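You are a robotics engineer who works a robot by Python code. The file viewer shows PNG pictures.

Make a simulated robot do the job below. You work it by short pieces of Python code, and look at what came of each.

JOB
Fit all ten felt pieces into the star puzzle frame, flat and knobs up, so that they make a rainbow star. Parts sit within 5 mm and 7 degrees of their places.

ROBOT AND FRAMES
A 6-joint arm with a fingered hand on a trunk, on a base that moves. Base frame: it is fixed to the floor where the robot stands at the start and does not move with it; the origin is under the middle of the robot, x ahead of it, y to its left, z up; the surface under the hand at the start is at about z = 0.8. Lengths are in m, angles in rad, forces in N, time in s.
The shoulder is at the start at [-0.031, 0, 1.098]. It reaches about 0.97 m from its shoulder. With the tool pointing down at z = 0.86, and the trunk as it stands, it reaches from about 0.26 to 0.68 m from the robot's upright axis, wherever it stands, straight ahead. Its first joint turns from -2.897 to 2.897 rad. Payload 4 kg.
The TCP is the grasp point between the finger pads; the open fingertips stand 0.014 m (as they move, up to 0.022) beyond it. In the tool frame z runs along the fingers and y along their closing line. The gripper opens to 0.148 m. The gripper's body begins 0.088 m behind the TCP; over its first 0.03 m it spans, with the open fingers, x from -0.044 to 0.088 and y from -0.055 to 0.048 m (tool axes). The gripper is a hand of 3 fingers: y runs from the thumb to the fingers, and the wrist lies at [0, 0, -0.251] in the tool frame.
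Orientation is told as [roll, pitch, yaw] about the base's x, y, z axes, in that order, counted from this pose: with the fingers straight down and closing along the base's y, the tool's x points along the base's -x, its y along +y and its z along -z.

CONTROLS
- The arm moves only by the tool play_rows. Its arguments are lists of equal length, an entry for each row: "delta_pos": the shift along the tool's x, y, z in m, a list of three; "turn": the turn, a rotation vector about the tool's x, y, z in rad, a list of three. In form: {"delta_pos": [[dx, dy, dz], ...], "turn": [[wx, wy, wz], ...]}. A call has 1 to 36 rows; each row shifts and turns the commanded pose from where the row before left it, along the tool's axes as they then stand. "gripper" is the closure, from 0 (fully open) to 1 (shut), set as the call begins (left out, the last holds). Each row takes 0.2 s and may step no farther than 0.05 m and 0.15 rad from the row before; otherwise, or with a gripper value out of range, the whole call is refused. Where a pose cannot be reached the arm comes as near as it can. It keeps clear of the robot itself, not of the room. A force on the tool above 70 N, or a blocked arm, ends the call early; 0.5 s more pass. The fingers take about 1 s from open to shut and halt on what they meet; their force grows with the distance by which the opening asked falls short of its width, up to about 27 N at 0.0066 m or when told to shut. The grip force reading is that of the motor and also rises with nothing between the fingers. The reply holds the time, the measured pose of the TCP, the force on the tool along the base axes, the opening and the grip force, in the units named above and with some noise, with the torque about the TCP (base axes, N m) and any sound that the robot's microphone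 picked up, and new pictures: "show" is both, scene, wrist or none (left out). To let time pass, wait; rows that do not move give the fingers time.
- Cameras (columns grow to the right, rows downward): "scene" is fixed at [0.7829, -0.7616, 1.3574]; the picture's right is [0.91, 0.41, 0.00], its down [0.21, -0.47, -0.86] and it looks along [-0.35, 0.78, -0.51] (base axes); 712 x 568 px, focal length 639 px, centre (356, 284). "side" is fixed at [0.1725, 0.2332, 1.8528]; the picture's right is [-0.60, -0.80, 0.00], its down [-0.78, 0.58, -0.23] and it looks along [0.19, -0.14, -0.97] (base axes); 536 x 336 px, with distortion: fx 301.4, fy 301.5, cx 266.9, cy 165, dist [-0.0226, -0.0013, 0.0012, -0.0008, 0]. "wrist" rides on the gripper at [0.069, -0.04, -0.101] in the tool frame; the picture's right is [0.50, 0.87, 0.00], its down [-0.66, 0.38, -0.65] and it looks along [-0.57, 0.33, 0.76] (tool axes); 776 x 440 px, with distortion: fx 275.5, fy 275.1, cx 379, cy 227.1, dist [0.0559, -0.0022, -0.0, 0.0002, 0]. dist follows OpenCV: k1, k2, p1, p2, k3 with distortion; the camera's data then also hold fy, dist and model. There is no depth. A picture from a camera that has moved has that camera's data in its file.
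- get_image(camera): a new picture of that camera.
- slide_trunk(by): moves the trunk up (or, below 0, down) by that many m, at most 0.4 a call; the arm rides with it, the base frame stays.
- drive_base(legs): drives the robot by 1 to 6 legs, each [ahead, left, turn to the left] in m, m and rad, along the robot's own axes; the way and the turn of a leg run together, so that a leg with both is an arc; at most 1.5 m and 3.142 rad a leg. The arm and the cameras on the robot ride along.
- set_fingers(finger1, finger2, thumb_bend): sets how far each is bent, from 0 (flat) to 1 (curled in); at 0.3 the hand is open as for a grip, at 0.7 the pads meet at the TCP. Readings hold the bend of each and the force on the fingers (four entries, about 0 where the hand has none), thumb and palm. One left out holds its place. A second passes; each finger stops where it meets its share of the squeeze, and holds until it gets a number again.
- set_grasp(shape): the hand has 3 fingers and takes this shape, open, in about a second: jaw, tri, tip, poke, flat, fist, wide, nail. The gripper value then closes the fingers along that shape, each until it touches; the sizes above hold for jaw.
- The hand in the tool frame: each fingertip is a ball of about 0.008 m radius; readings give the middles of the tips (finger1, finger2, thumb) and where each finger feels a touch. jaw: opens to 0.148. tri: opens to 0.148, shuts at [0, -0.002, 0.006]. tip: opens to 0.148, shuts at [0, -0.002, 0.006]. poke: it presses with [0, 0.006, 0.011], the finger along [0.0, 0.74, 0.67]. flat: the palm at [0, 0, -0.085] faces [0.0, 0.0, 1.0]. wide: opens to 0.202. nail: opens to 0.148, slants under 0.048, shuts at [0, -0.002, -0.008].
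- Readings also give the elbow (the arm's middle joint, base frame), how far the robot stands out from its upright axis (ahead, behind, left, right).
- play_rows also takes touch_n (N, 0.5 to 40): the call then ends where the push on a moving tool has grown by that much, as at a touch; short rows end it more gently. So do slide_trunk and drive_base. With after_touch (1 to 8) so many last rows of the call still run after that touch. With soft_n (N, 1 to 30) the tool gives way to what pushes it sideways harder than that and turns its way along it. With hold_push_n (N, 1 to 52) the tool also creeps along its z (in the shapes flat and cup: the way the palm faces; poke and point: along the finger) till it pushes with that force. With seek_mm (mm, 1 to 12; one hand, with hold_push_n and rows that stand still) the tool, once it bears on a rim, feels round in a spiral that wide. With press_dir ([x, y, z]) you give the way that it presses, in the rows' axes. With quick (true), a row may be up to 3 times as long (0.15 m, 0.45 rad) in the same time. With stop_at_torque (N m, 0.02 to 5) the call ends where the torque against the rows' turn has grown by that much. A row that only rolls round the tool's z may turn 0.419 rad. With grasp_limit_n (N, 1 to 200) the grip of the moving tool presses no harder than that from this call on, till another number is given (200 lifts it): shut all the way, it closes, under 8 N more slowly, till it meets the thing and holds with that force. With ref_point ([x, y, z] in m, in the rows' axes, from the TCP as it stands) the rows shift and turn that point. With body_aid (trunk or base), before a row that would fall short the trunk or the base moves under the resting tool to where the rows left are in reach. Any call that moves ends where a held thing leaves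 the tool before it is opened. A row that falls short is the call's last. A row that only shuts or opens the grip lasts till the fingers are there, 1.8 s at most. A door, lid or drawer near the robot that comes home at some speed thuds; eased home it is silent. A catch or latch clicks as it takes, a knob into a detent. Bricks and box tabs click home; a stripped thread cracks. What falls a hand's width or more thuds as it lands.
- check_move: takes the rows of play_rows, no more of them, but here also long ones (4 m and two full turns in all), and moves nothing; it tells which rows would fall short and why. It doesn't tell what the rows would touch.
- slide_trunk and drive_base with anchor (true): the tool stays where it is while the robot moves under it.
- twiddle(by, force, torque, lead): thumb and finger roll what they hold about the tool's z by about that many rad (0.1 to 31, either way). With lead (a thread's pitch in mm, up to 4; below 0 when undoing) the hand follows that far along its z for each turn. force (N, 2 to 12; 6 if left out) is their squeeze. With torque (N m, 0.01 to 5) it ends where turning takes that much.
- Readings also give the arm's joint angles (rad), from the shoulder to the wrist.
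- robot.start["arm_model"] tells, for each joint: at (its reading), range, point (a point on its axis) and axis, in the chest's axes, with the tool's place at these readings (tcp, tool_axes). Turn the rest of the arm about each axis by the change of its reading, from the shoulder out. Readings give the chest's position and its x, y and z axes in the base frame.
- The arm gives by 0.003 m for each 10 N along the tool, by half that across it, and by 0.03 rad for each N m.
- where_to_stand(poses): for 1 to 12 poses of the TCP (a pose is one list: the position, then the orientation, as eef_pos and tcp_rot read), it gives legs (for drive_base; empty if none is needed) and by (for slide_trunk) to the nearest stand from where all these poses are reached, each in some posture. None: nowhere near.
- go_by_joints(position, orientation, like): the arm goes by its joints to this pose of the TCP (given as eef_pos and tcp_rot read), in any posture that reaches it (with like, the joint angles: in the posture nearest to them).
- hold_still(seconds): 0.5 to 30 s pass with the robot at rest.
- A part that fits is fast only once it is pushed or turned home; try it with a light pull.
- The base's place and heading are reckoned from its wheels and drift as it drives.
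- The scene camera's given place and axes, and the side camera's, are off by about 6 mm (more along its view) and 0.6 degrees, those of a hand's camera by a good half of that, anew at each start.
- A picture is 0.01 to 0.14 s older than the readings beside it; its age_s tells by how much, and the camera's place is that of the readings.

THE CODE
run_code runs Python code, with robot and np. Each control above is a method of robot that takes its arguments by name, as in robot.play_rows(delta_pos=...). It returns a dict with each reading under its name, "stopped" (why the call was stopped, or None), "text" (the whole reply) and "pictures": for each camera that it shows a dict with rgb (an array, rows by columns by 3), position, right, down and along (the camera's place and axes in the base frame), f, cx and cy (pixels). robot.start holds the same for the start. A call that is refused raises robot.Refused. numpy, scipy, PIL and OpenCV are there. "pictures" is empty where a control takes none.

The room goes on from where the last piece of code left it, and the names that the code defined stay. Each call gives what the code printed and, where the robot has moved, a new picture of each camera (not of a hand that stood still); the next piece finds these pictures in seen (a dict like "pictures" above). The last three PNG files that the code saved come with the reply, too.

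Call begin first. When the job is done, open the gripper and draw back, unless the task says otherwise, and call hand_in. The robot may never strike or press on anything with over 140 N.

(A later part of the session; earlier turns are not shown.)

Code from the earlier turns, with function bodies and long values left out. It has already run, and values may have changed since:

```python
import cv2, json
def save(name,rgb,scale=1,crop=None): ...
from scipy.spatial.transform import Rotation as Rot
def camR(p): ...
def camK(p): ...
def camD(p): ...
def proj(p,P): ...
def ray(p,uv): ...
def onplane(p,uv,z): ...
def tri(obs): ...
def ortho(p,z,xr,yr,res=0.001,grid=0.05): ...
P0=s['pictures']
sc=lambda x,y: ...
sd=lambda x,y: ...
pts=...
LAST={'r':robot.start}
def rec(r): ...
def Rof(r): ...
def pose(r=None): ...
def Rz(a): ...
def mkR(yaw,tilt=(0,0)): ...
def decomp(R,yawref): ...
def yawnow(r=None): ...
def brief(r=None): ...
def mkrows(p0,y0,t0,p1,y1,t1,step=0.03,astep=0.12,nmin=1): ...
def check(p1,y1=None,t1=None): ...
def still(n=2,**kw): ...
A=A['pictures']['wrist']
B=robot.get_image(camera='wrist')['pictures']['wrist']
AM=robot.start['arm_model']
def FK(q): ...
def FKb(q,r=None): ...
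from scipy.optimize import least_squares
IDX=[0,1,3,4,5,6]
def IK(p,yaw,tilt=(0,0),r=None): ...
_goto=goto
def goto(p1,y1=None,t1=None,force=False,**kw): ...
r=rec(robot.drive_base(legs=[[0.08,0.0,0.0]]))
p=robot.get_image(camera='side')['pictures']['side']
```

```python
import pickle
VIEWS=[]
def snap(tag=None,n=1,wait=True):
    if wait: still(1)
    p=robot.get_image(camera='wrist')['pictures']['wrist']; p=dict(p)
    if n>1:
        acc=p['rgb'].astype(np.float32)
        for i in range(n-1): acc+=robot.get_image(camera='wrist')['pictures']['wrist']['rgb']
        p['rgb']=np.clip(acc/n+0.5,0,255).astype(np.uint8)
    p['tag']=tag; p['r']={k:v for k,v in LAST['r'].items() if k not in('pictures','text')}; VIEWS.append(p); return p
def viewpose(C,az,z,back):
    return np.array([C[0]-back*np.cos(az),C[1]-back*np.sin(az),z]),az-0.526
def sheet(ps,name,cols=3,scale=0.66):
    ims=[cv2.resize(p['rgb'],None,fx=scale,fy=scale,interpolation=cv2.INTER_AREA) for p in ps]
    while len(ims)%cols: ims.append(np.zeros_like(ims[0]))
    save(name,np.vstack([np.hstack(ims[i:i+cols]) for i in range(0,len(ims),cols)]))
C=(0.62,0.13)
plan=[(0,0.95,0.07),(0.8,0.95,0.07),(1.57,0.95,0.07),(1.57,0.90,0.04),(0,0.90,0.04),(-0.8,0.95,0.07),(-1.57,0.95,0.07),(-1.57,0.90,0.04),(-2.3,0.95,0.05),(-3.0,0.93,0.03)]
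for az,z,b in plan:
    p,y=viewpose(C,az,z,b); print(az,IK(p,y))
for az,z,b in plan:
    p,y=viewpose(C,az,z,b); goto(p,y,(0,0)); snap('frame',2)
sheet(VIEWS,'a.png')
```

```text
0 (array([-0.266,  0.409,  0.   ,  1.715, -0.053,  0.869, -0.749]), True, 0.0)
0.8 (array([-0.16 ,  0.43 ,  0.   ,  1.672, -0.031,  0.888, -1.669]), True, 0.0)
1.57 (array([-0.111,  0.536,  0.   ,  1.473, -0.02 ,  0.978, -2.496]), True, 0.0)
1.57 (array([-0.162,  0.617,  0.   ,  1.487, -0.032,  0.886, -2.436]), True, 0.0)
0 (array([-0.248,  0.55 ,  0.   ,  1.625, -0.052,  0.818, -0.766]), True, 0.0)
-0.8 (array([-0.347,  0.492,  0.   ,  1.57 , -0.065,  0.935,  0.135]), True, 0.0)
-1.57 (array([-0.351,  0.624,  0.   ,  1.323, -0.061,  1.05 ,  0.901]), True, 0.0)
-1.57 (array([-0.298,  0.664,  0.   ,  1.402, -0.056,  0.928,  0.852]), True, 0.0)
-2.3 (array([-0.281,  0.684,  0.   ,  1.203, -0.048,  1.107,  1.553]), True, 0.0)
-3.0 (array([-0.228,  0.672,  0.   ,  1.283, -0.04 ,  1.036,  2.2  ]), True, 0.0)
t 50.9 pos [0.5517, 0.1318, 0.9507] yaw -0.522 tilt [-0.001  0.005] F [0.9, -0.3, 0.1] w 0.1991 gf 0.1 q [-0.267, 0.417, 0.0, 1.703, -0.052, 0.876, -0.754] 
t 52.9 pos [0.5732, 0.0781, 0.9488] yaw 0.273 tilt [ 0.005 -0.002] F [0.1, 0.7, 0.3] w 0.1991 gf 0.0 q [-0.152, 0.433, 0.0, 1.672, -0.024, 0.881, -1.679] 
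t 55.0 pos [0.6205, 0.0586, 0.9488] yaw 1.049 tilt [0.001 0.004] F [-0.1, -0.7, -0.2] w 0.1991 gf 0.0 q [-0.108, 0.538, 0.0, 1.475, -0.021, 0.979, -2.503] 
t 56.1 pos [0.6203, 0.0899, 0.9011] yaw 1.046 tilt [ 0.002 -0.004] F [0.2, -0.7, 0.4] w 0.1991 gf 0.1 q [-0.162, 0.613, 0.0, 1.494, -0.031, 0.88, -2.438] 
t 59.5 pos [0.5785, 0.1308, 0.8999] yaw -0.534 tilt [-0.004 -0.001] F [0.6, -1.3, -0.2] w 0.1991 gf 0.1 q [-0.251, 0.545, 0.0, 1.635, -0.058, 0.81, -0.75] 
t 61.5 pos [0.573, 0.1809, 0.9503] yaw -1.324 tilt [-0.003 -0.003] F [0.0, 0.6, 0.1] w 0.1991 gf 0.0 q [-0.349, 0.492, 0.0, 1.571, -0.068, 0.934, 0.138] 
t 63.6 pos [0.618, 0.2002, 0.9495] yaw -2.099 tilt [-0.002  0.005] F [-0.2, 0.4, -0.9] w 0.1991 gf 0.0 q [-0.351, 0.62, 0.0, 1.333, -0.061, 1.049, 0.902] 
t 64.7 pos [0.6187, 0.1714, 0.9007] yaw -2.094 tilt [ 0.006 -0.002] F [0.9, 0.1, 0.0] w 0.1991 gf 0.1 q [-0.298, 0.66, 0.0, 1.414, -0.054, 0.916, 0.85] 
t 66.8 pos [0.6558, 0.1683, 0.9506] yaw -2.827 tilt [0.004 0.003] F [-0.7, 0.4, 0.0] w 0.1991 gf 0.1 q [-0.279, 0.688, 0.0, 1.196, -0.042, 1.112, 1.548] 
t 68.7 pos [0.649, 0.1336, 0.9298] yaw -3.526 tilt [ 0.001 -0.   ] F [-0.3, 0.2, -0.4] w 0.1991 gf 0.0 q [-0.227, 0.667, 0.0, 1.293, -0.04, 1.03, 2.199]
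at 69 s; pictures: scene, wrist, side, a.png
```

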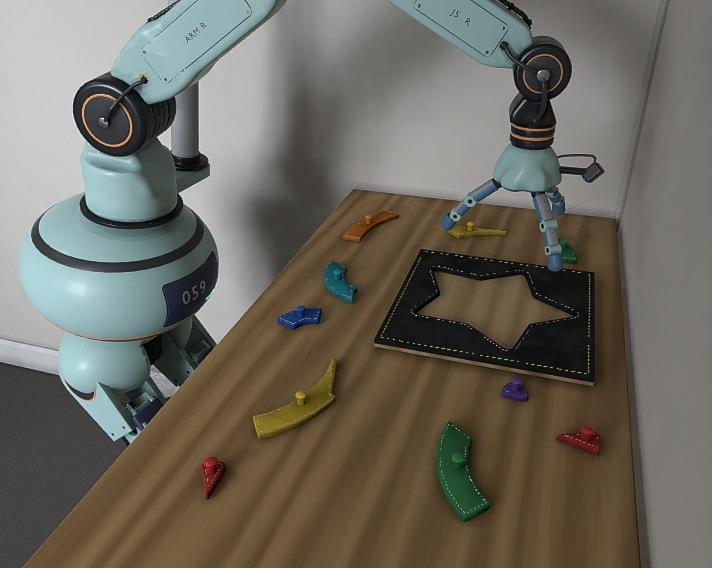

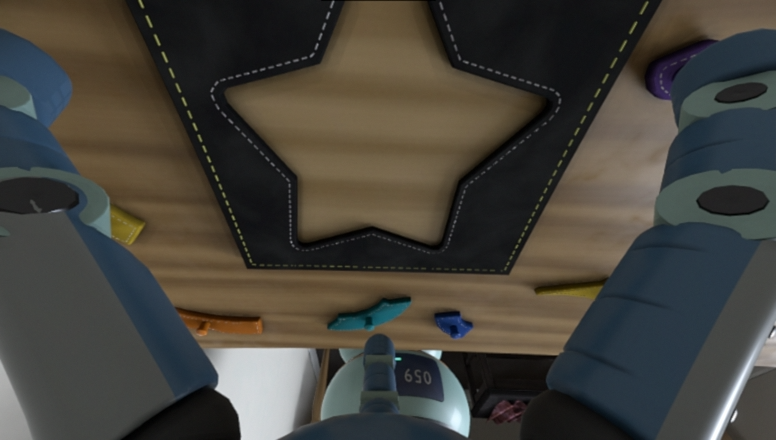

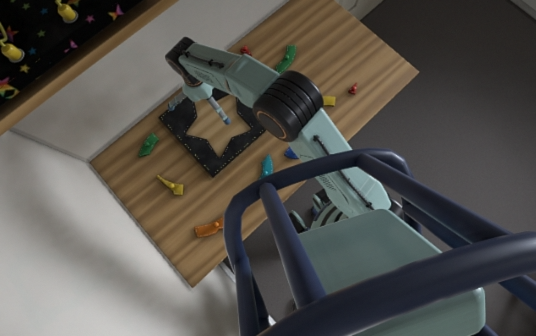

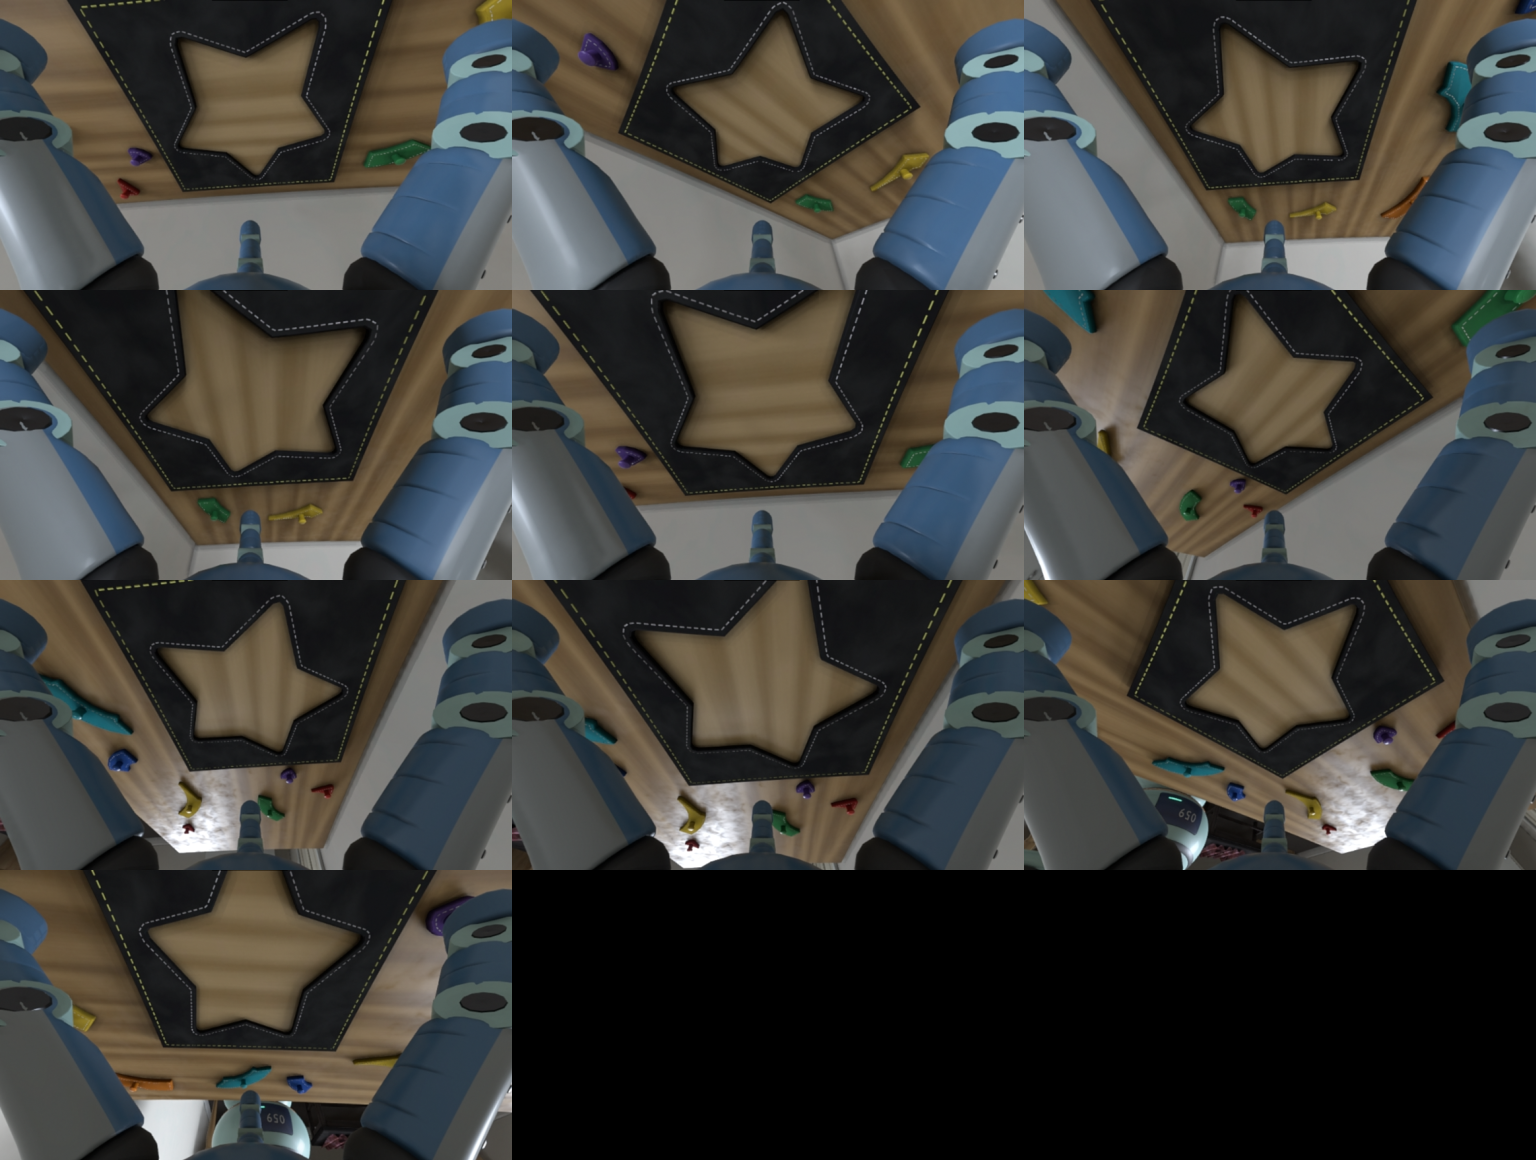

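```python
XR=(0.44,0.82);YR=(-0.06,0.32)
ims=[ortho(p,0.81,XR,YR,0.0008,None) for p in VIEWS]
save('a.png',np.vstack([np.hstack(ims[0:3]),np.hstack(ims[3:6]),np.hstack([ims[6],ims[8],ims[9]])]))
save('b.png',np.max([ortho(VIEWS[i],0.81,XR,YR,0.0004,None) for i in (0,2,6,9)],0))
for p in VIEWS[:3]: print(p['position'],p['right'],p['down'],p['along'],p['r']['eef_pos'],p['age_s'])
```

```text
[0.474  0.1314 1.0502] [-1.2e-03  1.0e+00  2.0e-04] [7.579e-01 7.000e-04 6.523e-01] [ 0.6523  0.0009 -0.7579] [0.5516, 0.1316, 0.9506] 0.046
[0.5166 0.0209 1.049 ] [-7.138e-01  7.003e-01  2.000e-04] [0.5277 0.5378 0.6575] [ 0.4603  0.4695 -0.7534] [0.5731, 0.0784, 0.9489] 0.046
[ 0.6198 -0.0196  1.0495] [-1.0e+00  6.0e-04  3.4e-03] [0.0026 0.7575 0.6529] [-0.0022  0.6529 -0.7575] [0.6203, 0.0586, 0.949] 0.047
at 69 s; pictures: a.png, b.png
```

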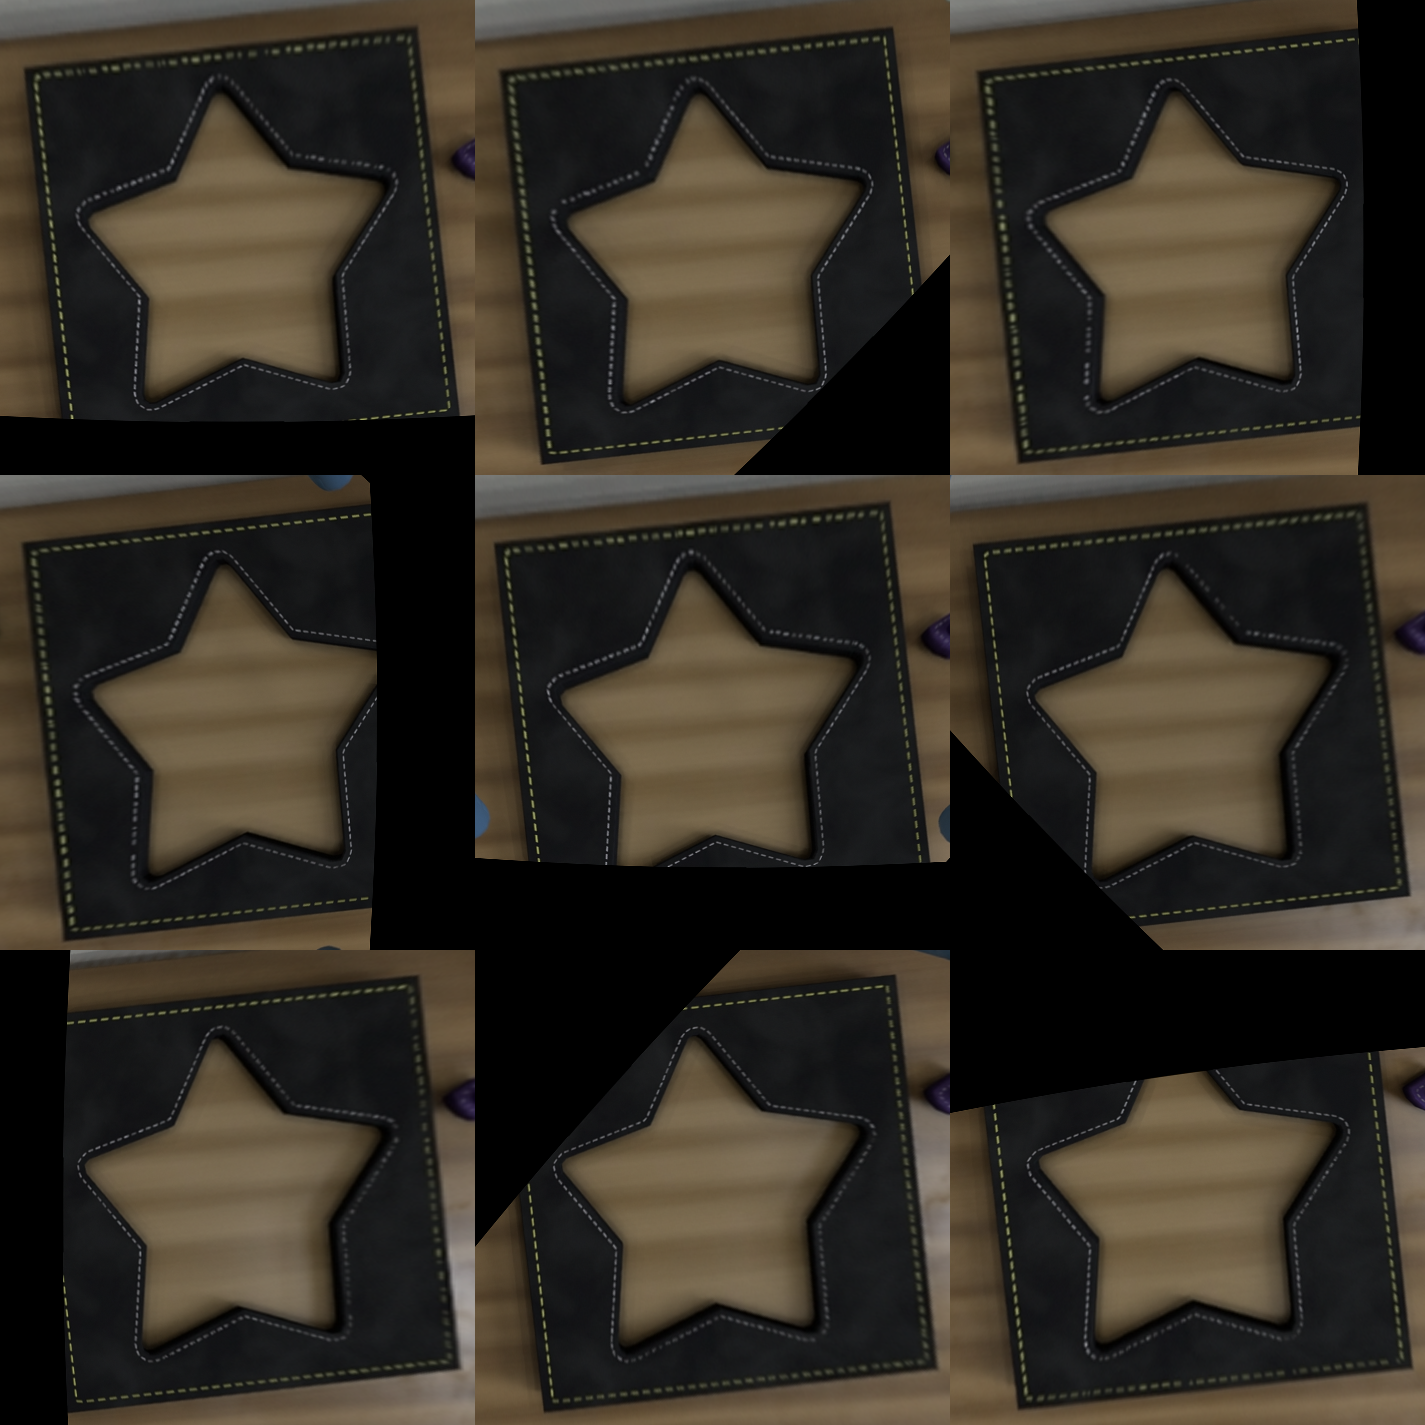

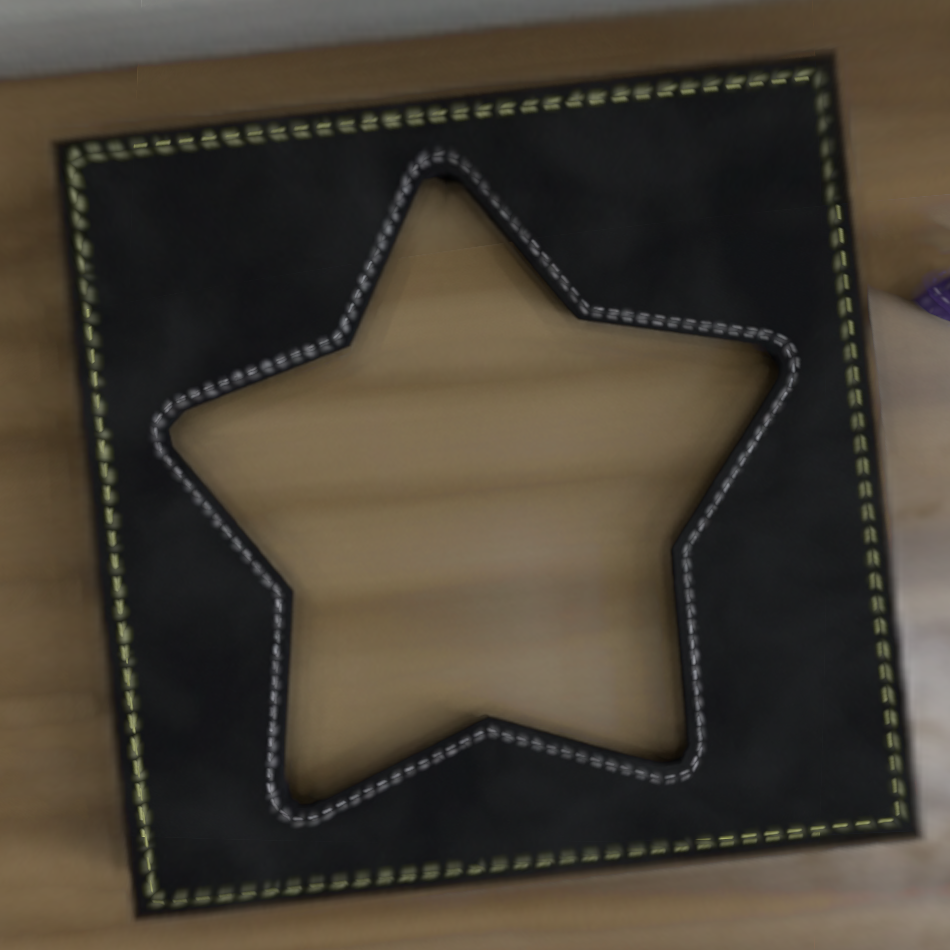

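```python
from scipy import ndimage as ndi
def dashes(p):
    g=p['rgb'].astype(np.float32).mean(2)
    bg=cv2.morphologyEx(g,cv2.MORPH_OPEN,cv2.getStructuringElement(cv2.MORPH_ELLIPSE,(7,7)))
    th=g-bg
    m=(th>18)&(bg<40)
    m[:3]=False
    lab,n=ndi.label(m,np.ones((3,3)))
    w=np.where(m,th-14,0)
    out=[]
    for i,sl in enumerate(ndi.find_objects(lab)):
        mm=lab[sl]==i+1
        if mm.sum()<3 or mm.sum()>120: continue
        ww=w[sl]*mm; yy,xx=np.mgrid[sl]
        out.append([(ww*xx).sum()/ww.sum(),(ww*yy).sum()/ww.sum()])
    return np.array(out).reshape(-1,2)
px2w=lambda c,r:np.array([XR[1]-r*0.0004,YR[1]-c*0.0004])
sq=[px2w(*a) for a in [(72,153),(822,72),(901,820),(150,900)]]
st=[px2w(*a) for a in [(432,130),(585,310),(812,335),(686,550),(700,785),(490,731),(272,836),(278,595),(140,420),(343,340)]]
segs=[(sq[i],sq[(i+1)%4]) for i in range(4)]+[(st[i],st[(i+1)%10]) for i in range(10)]
def corr(p,h):
    q=dict(p); Rc=camR(p).T
    U,_,Vt=np.linalg.svd(Rc); Rc=U@Vt
    q['position']=p['position']+Rc@h[:3]
    R=Rc@Rot.from_rotvec(h[3:6]).as_matrix()
    q['right'],q['down'],q['along']=R.T
    return q
def nray(p,uv):
    n=cv2.undistortPointsIter(np.asarray(uv,float).reshape(-1,1,2),camK(p),camD(p),None,None,(3,50,1e-9)).reshape(-1,2)
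    return np.c_[n,np.ones(len(n))]
def assign(p,z,segs,tol,endm=0.015):
    uv=dashes(p); W=onplane(p,uv,z); ok=ray(p,uv)[:,2]<-0.35; res=[]
    for k,(a,b) in enumerate(segs):
        L=np.linalg.norm(b-a); t=(b-a)/L; n=np.array([-t[1],t[0]])
        s_=(W[:,:2]-a)@t; d=(W[:,:2]-a)@n
        for i in np.where(ok&(s_>endm)&(s_<L-endm)&(abs(d)<tol))[0]: res.append((k,*uv[i]))
    return np.array(res).reshape(-1,3)
def lineres(q,N,ks,segs,z):
    # pixel-ish distance of normalised rays N from 3D lines
    R=camR(q); out=np.zeros(len(N))
    for k in np.unique(ks):
        a,b=segs[k]; l=np.cross(R@(np.r_[a,z]-q['position']),R@(np.r_[b,z]-q['position'])); l/=np.linalg.norm(l[:2])
        out[ks==k]=N[ks==k]@l*275
    return out
def mksegs(x):
    a=x[:8].reshape(4,2); b=x[8:28].reshape(10,2)
    return [(a[i],a[(i+1)%4]) for i in range(4)]+[(b[i],b[(i+1)%10]) for i in range(10)]
x=np.r_[np.zeros(6),0.81,np.ravel(sq),np.ravel(st)]
FV=VIEWS[:10]
for tol in (0.004,0.0015):
    obs=[assign(corr(p,x[:6]),x[6],mksegs(x[7:]),tol) for p in FV]
    Ns=[nray(p,o[:,1:]) for p,o in zip(FV,obs)]
    def f(x): return np.concatenate([lineres(corr(p,x[:6]),N,o[:,0].astype(int),mksegs(x[7:]),x[6]) for p,N,o in zip(FV,Ns,obs)])
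    o_=least_squares(f,x,loss='soft_l1',f_scale=0.5,x_scale=0.001); x=o_.x
    print(len(o_.fun),'rms',o_.fun.std(),np.round(x[:7],5))
print([ (len(o),round(float(lineres(corr(p,x[:6]),N,o[:,0].astype(int),mksegs(x[7:]),x[6]).std()),2)) for p,N,o in zip(FV,Ns,obs)])
print(np.sqrt(np.diag(np.linalg.inv(o_.jac.T@o_.jac)))[:7]*o_.fun.std())
HE=x[:6].copy(); ZF=x[6]; FX=x[7:].copy(); print(FX.reshape(-1,2))
a=FX[:8].reshape(4,2); print([np.linalg.norm(a[i]-a[(i+1)%4]) for i in range(4)])
save('b.png',np.max([ortho(corr(VIEWS[i],HE),ZF,XR,YR,0.0004,None) for i in (0,2,6,9)],0))
```

```text
1593 rms 0.9289637110685027 [-3.6000e-04 -4.1650e-02  5.1880e-02 -2.1600e-03  1.9400e-03 -8.3300e-03
  7.4893e-01]
1427 rms 0.6136546020312672 [ 0.00092 -0.03947  0.04943 -0.00195 -0.00348 -0.00376  0.7522 ]
[(151, 0.83), (175, 0.28), (158, 0.4), (98, 0.54), (61, 0.89), (180, 0.7), (165, 0.29), (162, 0.41), (167, 0.5), (110, 0.92)]
[0.00031238 0.00580948 0.0067226  0.00045412 0.00146371 0.00179803
 0.0089165 ]
[[ 0.75442878  0.28904431]
 [ 0.78703554 -0.00465115]
 [ 0.49357003 -0.03709252]
 [ 0.46101648  0.25585793]
 [ 0.76583147  0.14686094]
 [ 0.69436663  0.08608336]
 [ 0.68223221 -0.00397336]
 [ 0.59980376  0.04763166]
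 [ 0.50508894  0.03981216]
 [ 0.52879532  0.12568208]
 [ 0.48379124  0.21134846]
 [ 0.58195623  0.20664054]
 [ 0.65120379  0.26401089]
 [ 0.68241924  0.18388839]]
[np.float64(0.2954999473819645), np.float64(0.2952531898161476), np.float64(0.29475361640811953), np.float64(0.2952831039019696)]
at 69 s; pictures: b.png
```

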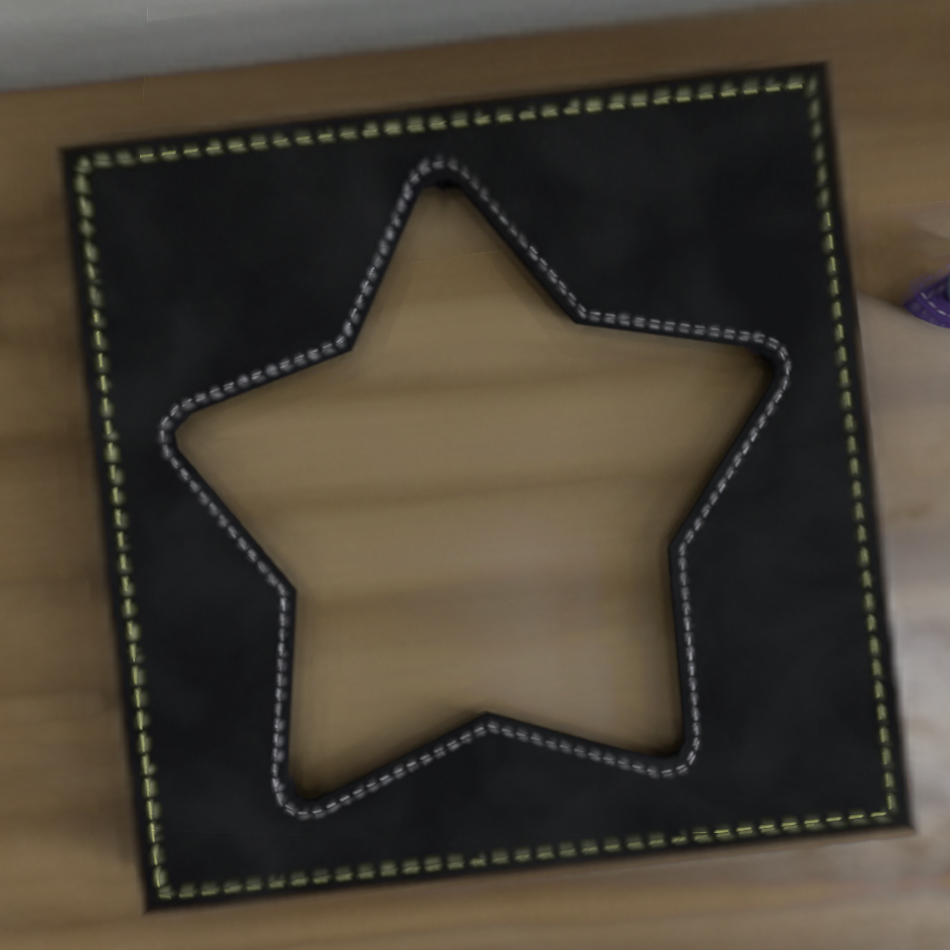

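```python
plan2=[([0.60,0.13,0.94],-2.6,(0,-0.35)),([0.60,0.10,0.94],-2.1,(0.35,0)),([0.58,0.17,0.95],-2.1,(-0.3,0)),([0.50,0.13,0.95],-0.53,(0,0.35)),([0.60,0.13,0.95],-0.53,(0,-0.25)),([0.60,0.04,0.95],1.0,(-0.35,0)),([0.60,0.10,0.95],1.0,(0.2,0)),([0.55,0.13,1.03],-0.53,(0,0.0))]
for p,y,t in plan2: print(IK(np.array(p),y,t))
for p,y,t in plan2:
    if IK(np.array(p),y,t)[1]:
        goto(p,y,t,quiet=True); snap('frame',2)
sheet(VIEWS[10:],'a.png')
```

```text
(array([-0.283,  0.377,  0.   ,  1.869, -0.329,  0.428,  1.578]), True, 0.0)
(array([-0.027,  0.516,  0.   ,  1.597,  0.442,  0.914,  0.274]), True, 0.0)
(array([-0.446,  0.589,  0.   ,  1.439, -0.373,  1.135,  1.16 ]), True, 0.0)
(array([-0.247,  0.509,  0.   ,  1.586,  0.05 ,  1.238, -0.816]), True, 0.0)
(array([-0.271,  0.396,  0.   ,  1.77 , -0.189,  0.593, -0.635]), True, 0.0)
(array([-0.233,  0.538,  0.   ,  1.529, -0.437,  1.051, -2.097]), True, 0.0)
(array([-0.095,  0.492,  0.   ,  1.574,  0.234,  0.916, -2.621]), True, 0.0)
(array([-0.272,  0.306,  0.   ,  1.631, -0.047,  1.056, -0.75 ]), True, 0.0)
at 92 s; pictures: scene, wrist, side, a.png
```

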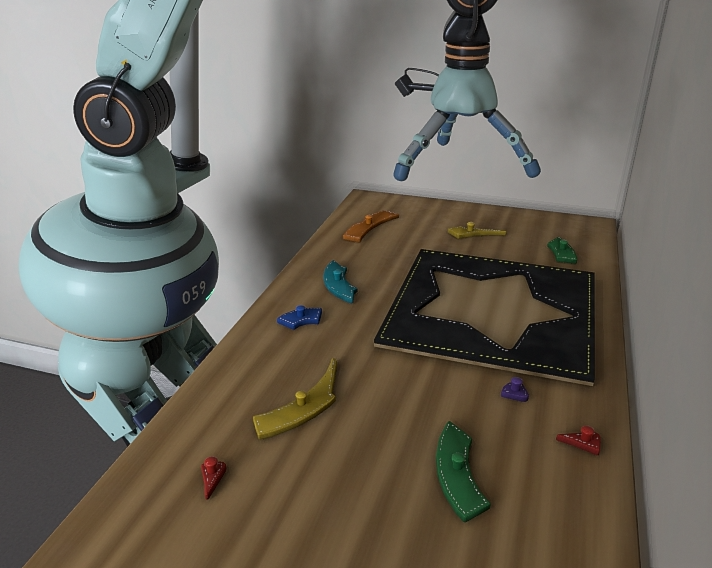

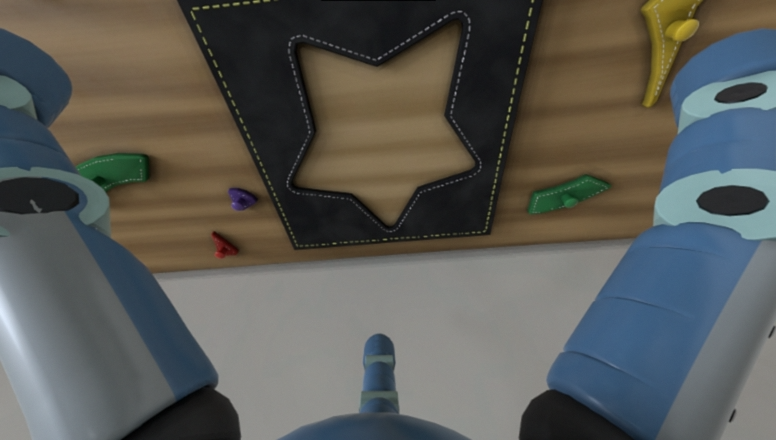

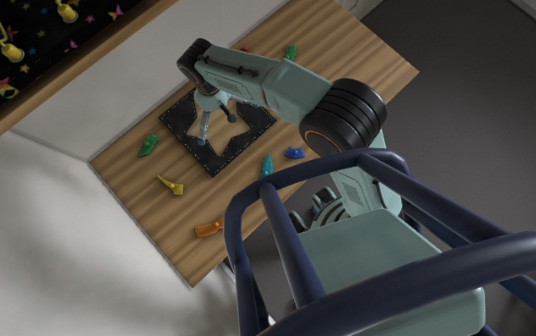

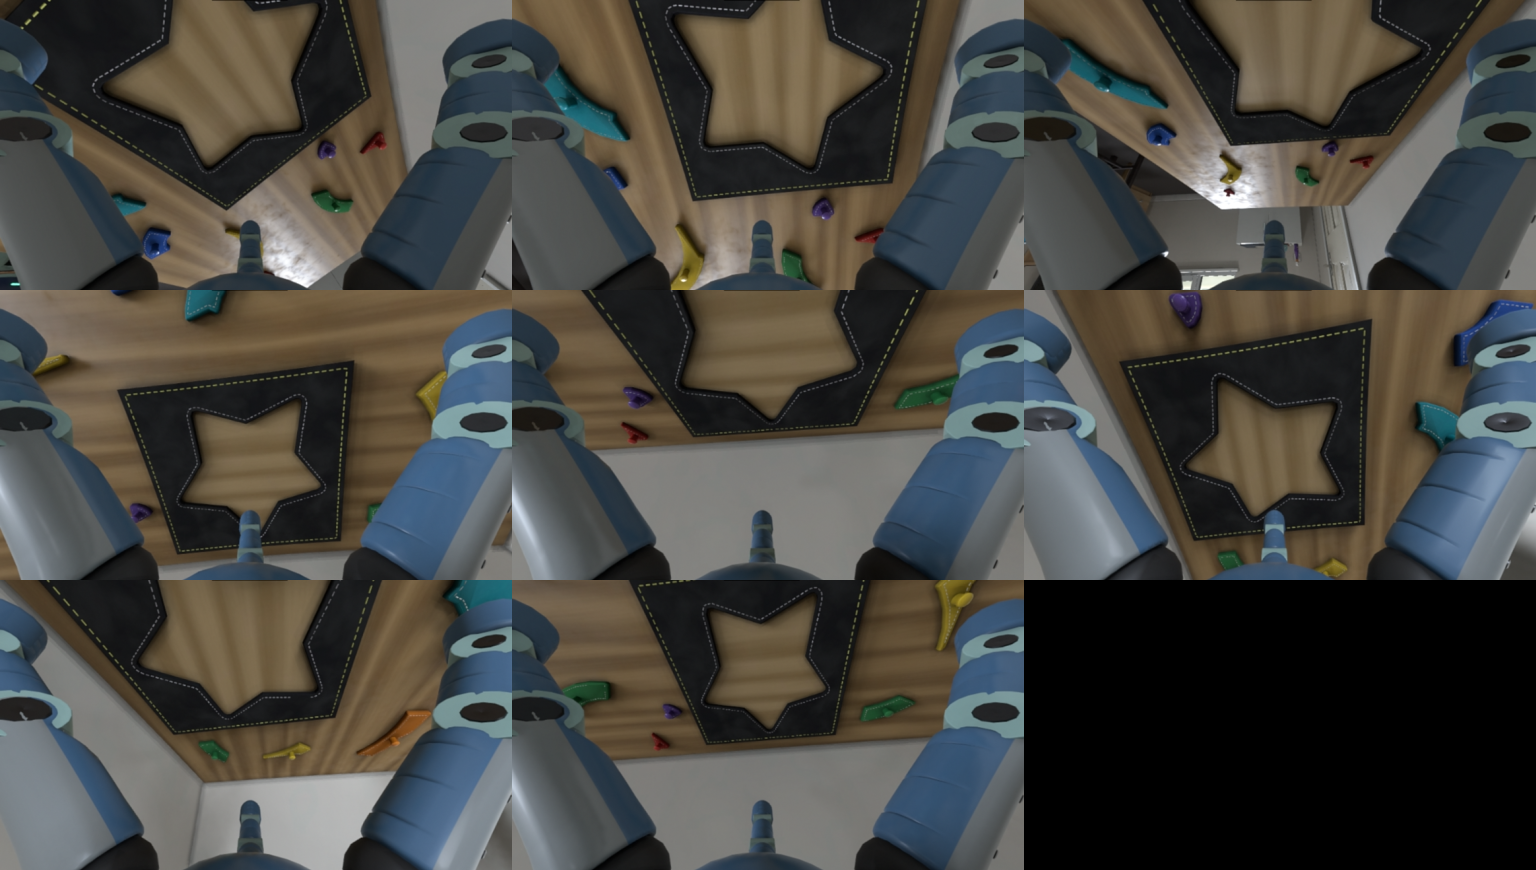

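```python
FV=VIEWS[:18]; nv=len(FV)
def corrw(p,d):
    # world-frame small correction about the camera position
    q=dict(p); R=Rot.from_rotvec(d[3:]).as_matrix()
    q['position']=p['position']+d[:3]
    for k in('right','down','along'): q[k]=R@p[k]
    return q
x=np.r_[np.zeros(6),0.81,np.ravel(sq),np.ravel(st),np.zeros(6*nv)]
def cam_i(x,i): return corrw(corr(FV[i],x[:6]),x[35+6*i:41+6*i])
for tol in (0.005,0.0015,0.001):
    obs=[assign(cam_i(x,i),x[6],mksegs(x[7:35]),tol) for i in range(nv)]
    Ns=[nray(p,o[:,1:]) for p,o in zip(FV,obs)]
    def f(x):
        sg=mksegs(x[7:35]); d=x[35:].reshape(-1,6)
        return np.concatenate([lineres(cam_i(x,i),Ns[i],obs[i][:,0].astype(int),sg,x[6])/0.3 for i in range(nv)]+[(d[:,:3]/0.0005).ravel(),(d[:,3:]/0.002).ravel(),x[:3]/0.004])
    o_=least_squares(f,x,loss='soft_l1',f_scale=2,x_scale=0.001,max_nfev=15); x=o_.x
    n=sum(len(o) for o in obs); print(n,'rms',o_.fun[:n].std()*0.3,np.round(x[:7],5))
np.set_printoptions(suppress=True,linewidth=150)
print(np.round(x[35:].reshape(-1,6)*1000,2))
print(np.sqrt(np.diag(np.linalg.inv(o_.jac.T@o_.jac)))[:7])
HE=x[:6].copy(); ZF=x[6]; FX=x[7:35].copy(); print(FX.reshape(-1,2))
a=FX[:8].reshape(4,2); print([np.linalg.norm(a[i]-a[(i+1)%4]) for i in range(4)])
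FC=[cam_i(x,i) for i in range(nv)]
save('b.png',np.max([ortho(FC[i],ZF,XR,YR,0.0004,None) for i in (0,2,6,9)],0))
```

```text
2795 rms 0.14776139735446056 [ 3.4000e-04  1.7900e-03  2.8300e-03 -2.6900e-03 -2.3700e-03 -1.8600e-03
  8.1579e-01]
2803 rms 0.142210521503487 [ 3.3000e-04  1.8300e-03  2.8200e-03 -2.6900e-03 -2.3200e-03 -1.9200e-03
  8.1588e-01]
2794 rms 0.12092489841320715 [ 3.1000e-04  1.8400e-03  2.8200e-03 -2.6800e-03 -2.2500e-03 -1.9900e-03
  8.1588e-01]
[[-0.86 -0.23  0.56  0.19  1.08  1.15]
 [ 0.65  0.45 -0.22 -0.29  0.39 -0.4 ]
 [ 0.29 -0.18  0.69 -0.05 -0.96  0.32]
 [-0.03  0.18 -0.62 -1.77 -0.5  -0.12]
 [ 0.25 -2.06  0.22 -1.84 -0.79  0.25]
 [ 1.55 -0.11 -0.34  0.18 -0.48 -0.71]
 [ 0.    0.11 -0.33 -0.14 -1.05  0.54]
 [ 0.4   0.88  0.01 -0.6  -2.32  1.13]
 [ 0.74  0.51 -0.07  1.68 -0.04 -1.07]
 [-0.24 -0.21 -0.23  1.29  1.43  0.19]
 [ 0.47  0.15  0.48  0.08  0.04  0.48]
 [-0.32  0.25 -0.18 -0.04 -0.68 -0.95]
 [-0.26 -0.79  0.21 -1.49  0.91  0.11]
 [-0.04 -0.3  -0.76 -0.24  0.6   0.68]
 [-0.55 -0.91  0.38  1.32 -0.28 -1.37]
 [-0.55  1.06 -0.8   0.3  -0.53 -1.06]
 [-0.49 -0.14  1.1  -0.53  0.25  0.16]
 [-0.42  0.45  0.06  1.26 -0.82  0.65]]
[0.00030613 0.00051137 0.0007308  0.00050958 0.00149774 0.00180911 0.00089044]
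[[ 0.75447186  0.28795839]
 [ 0.78665599 -0.00369888]
 [ 0.49496549 -0.03579609]
 [ 0.46283013  0.25563792]
 [ 0.76620711  0.14717935]
 [ 0.69397469  0.08669958]
 [ 0.68191886 -0.00286308]
 [ 0.60012891  0.04813905]
 [ 0.50632838  0.04037754]
 [ 0.52985604  0.12482397]
 [ 0.48589656  0.21105607]
 [ 0.5825535   0.20627599]
 [ 0.65126522  0.26342323]
 [ 0.68265825  0.18347987]]
[np.float64(0.29342764901328583), np.float64(0.293451144914929), np.float64(0.2932003854101936), np.float64(0.29342718025880526)]
at 92 s; pictures: b.png
```

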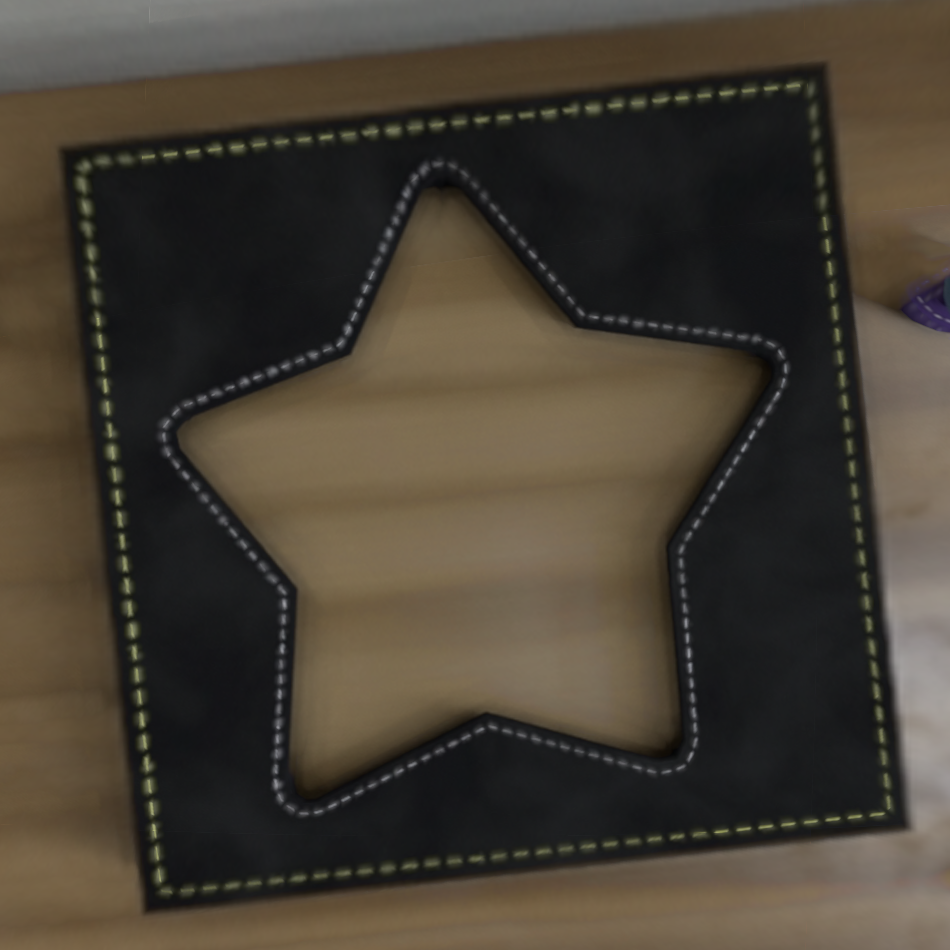

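```python
def clearance(p,yaw,tilt=(0,0),wide=True):
    R=mkR(yaw,tilt); rr=0.107 if wide else 0.045
    S=[((rr*np.cos(a),rr*np.sin(a),-0.01 if wide else -0.045),0.014) for a in (0.52,2.62,-1.57)]
    S+=[((0,0,-0.11),0.055),((0.08,-0.046,-0.11),0.03),((0,0,-0.251),0.075),((0,0,0.006),0.025)]
    out=[]
    for c,rad in S:
        w=p+R@np.array(c)
        out.append(min((0.822-0.11*w[1]-w[0])*0.994,(0.497+0.107*w[0]-w[1])*0.994)-rad)
    return min(out)
PV={k:[] for k in pts}
def survey(k,azs,z=0.90,back=0.0):
    for az in azs:
        for b in (back,back+0.02,back+0.04,back+0.06):
            p,y=viewpose(pts[k],az,z,b)
            q,ok,e=IK(p,y)
            if ok and q[3]>0.45 and clearance(p,y)>0.02 and np.hypot(p[0]-LAST['r']['robot x, y, heading'][0],p[1])>0.26: break
        else:
            print('skip',k,az); continue
        goto(p,y,(0,0),quiet=True,astep=0.14); PV[k].append(snap(k,2))
goto([0.52,0.30,0.93],-0.5,(0,0))
survey('yelS',[1.57,0,-1.57,-3.1])
survey('orange',[-3.1,-1.57,0,1.4])
survey('teal',[0.7,-0.9,-2.4,-3.9])
survey('blue',[-3.9,-2.4,-0.9,0.7])
sheet(sum([PV[k] for k in('yelS','orange','teal','blue')],[]),'a.png',4,0.5)
```

```text
t 93.6 pos [0.5205, 0.2992, 0.9301] yaw -0.499 tilt [-0.004 -0.003] F [-0.5, 0.1, 0.4] w 0.1991 gf 0.0 q [-0.586, 0.546, 0.0, 1.564, -0.115, 0.904, -0.419] 
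skip orange -3.1
skip teal -3.9
at 135 s; pictures: scene, wrist, side, a.png
```

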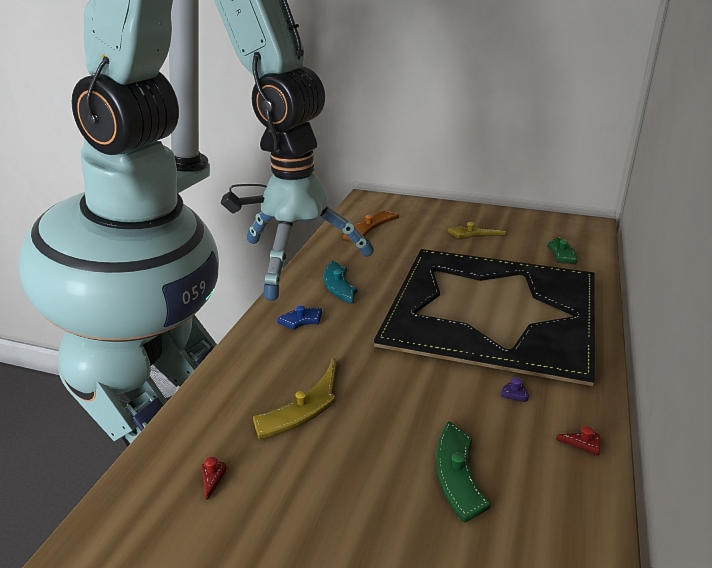

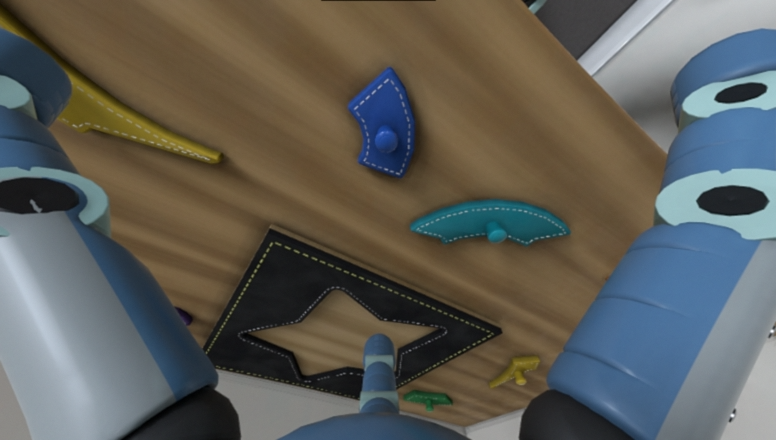

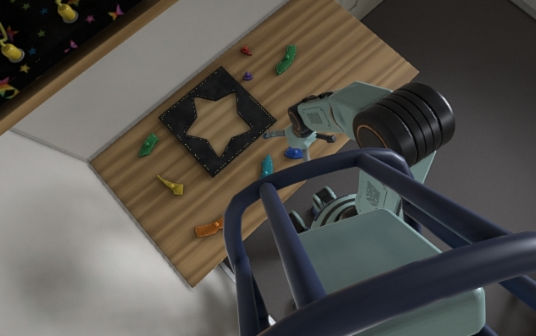

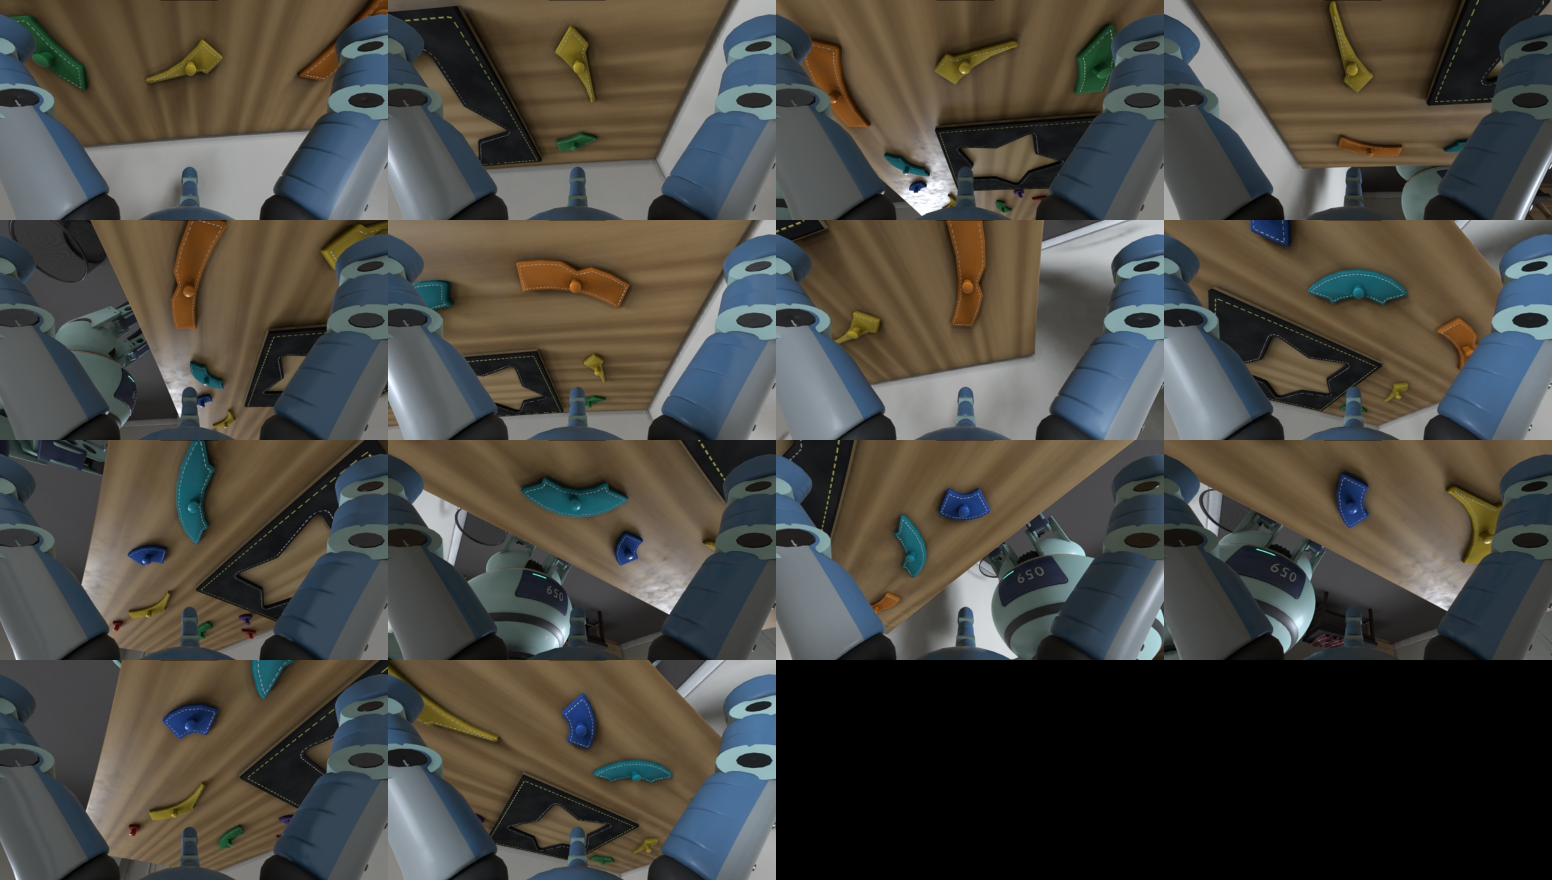

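```python
survey('yelL',[0.2,-1.3,-2.9,-4.0])
survey('red2',[-4.4,-3.0,-1.5,0.0])
survey('greenL',[0.5,-1.0,-2.6])
survey('purple',[-1.57,0,1.4])
survey('red1',[0.6,0,-0.7],back=0.05)
goto([0.6,0.15,0.93],0.0)
survey('greenS',[1.5,0.7,0,-1.0],back=0.02)
sheet(sum([PV[k] for k in('yelL','red2','greenL','purple','red1','greenS')],[]),'a.png',4,0.5)
```

```text
skip purple -1.57
t 179.1 pos [0.5982, 0.1505, 0.9303] yaw 0.003 tilt [-0.004 -0.008] F [0.1, 0.1, -0.2] w 0.1991 gf 0.1 q [-0.281, 0.552, 0.0, 1.518, -0.061, 0.915, -1.26] 
skip greenS 1.5
skip greenS -1.0
at 183 s; pictures: scene, wrist, side, a.png
```

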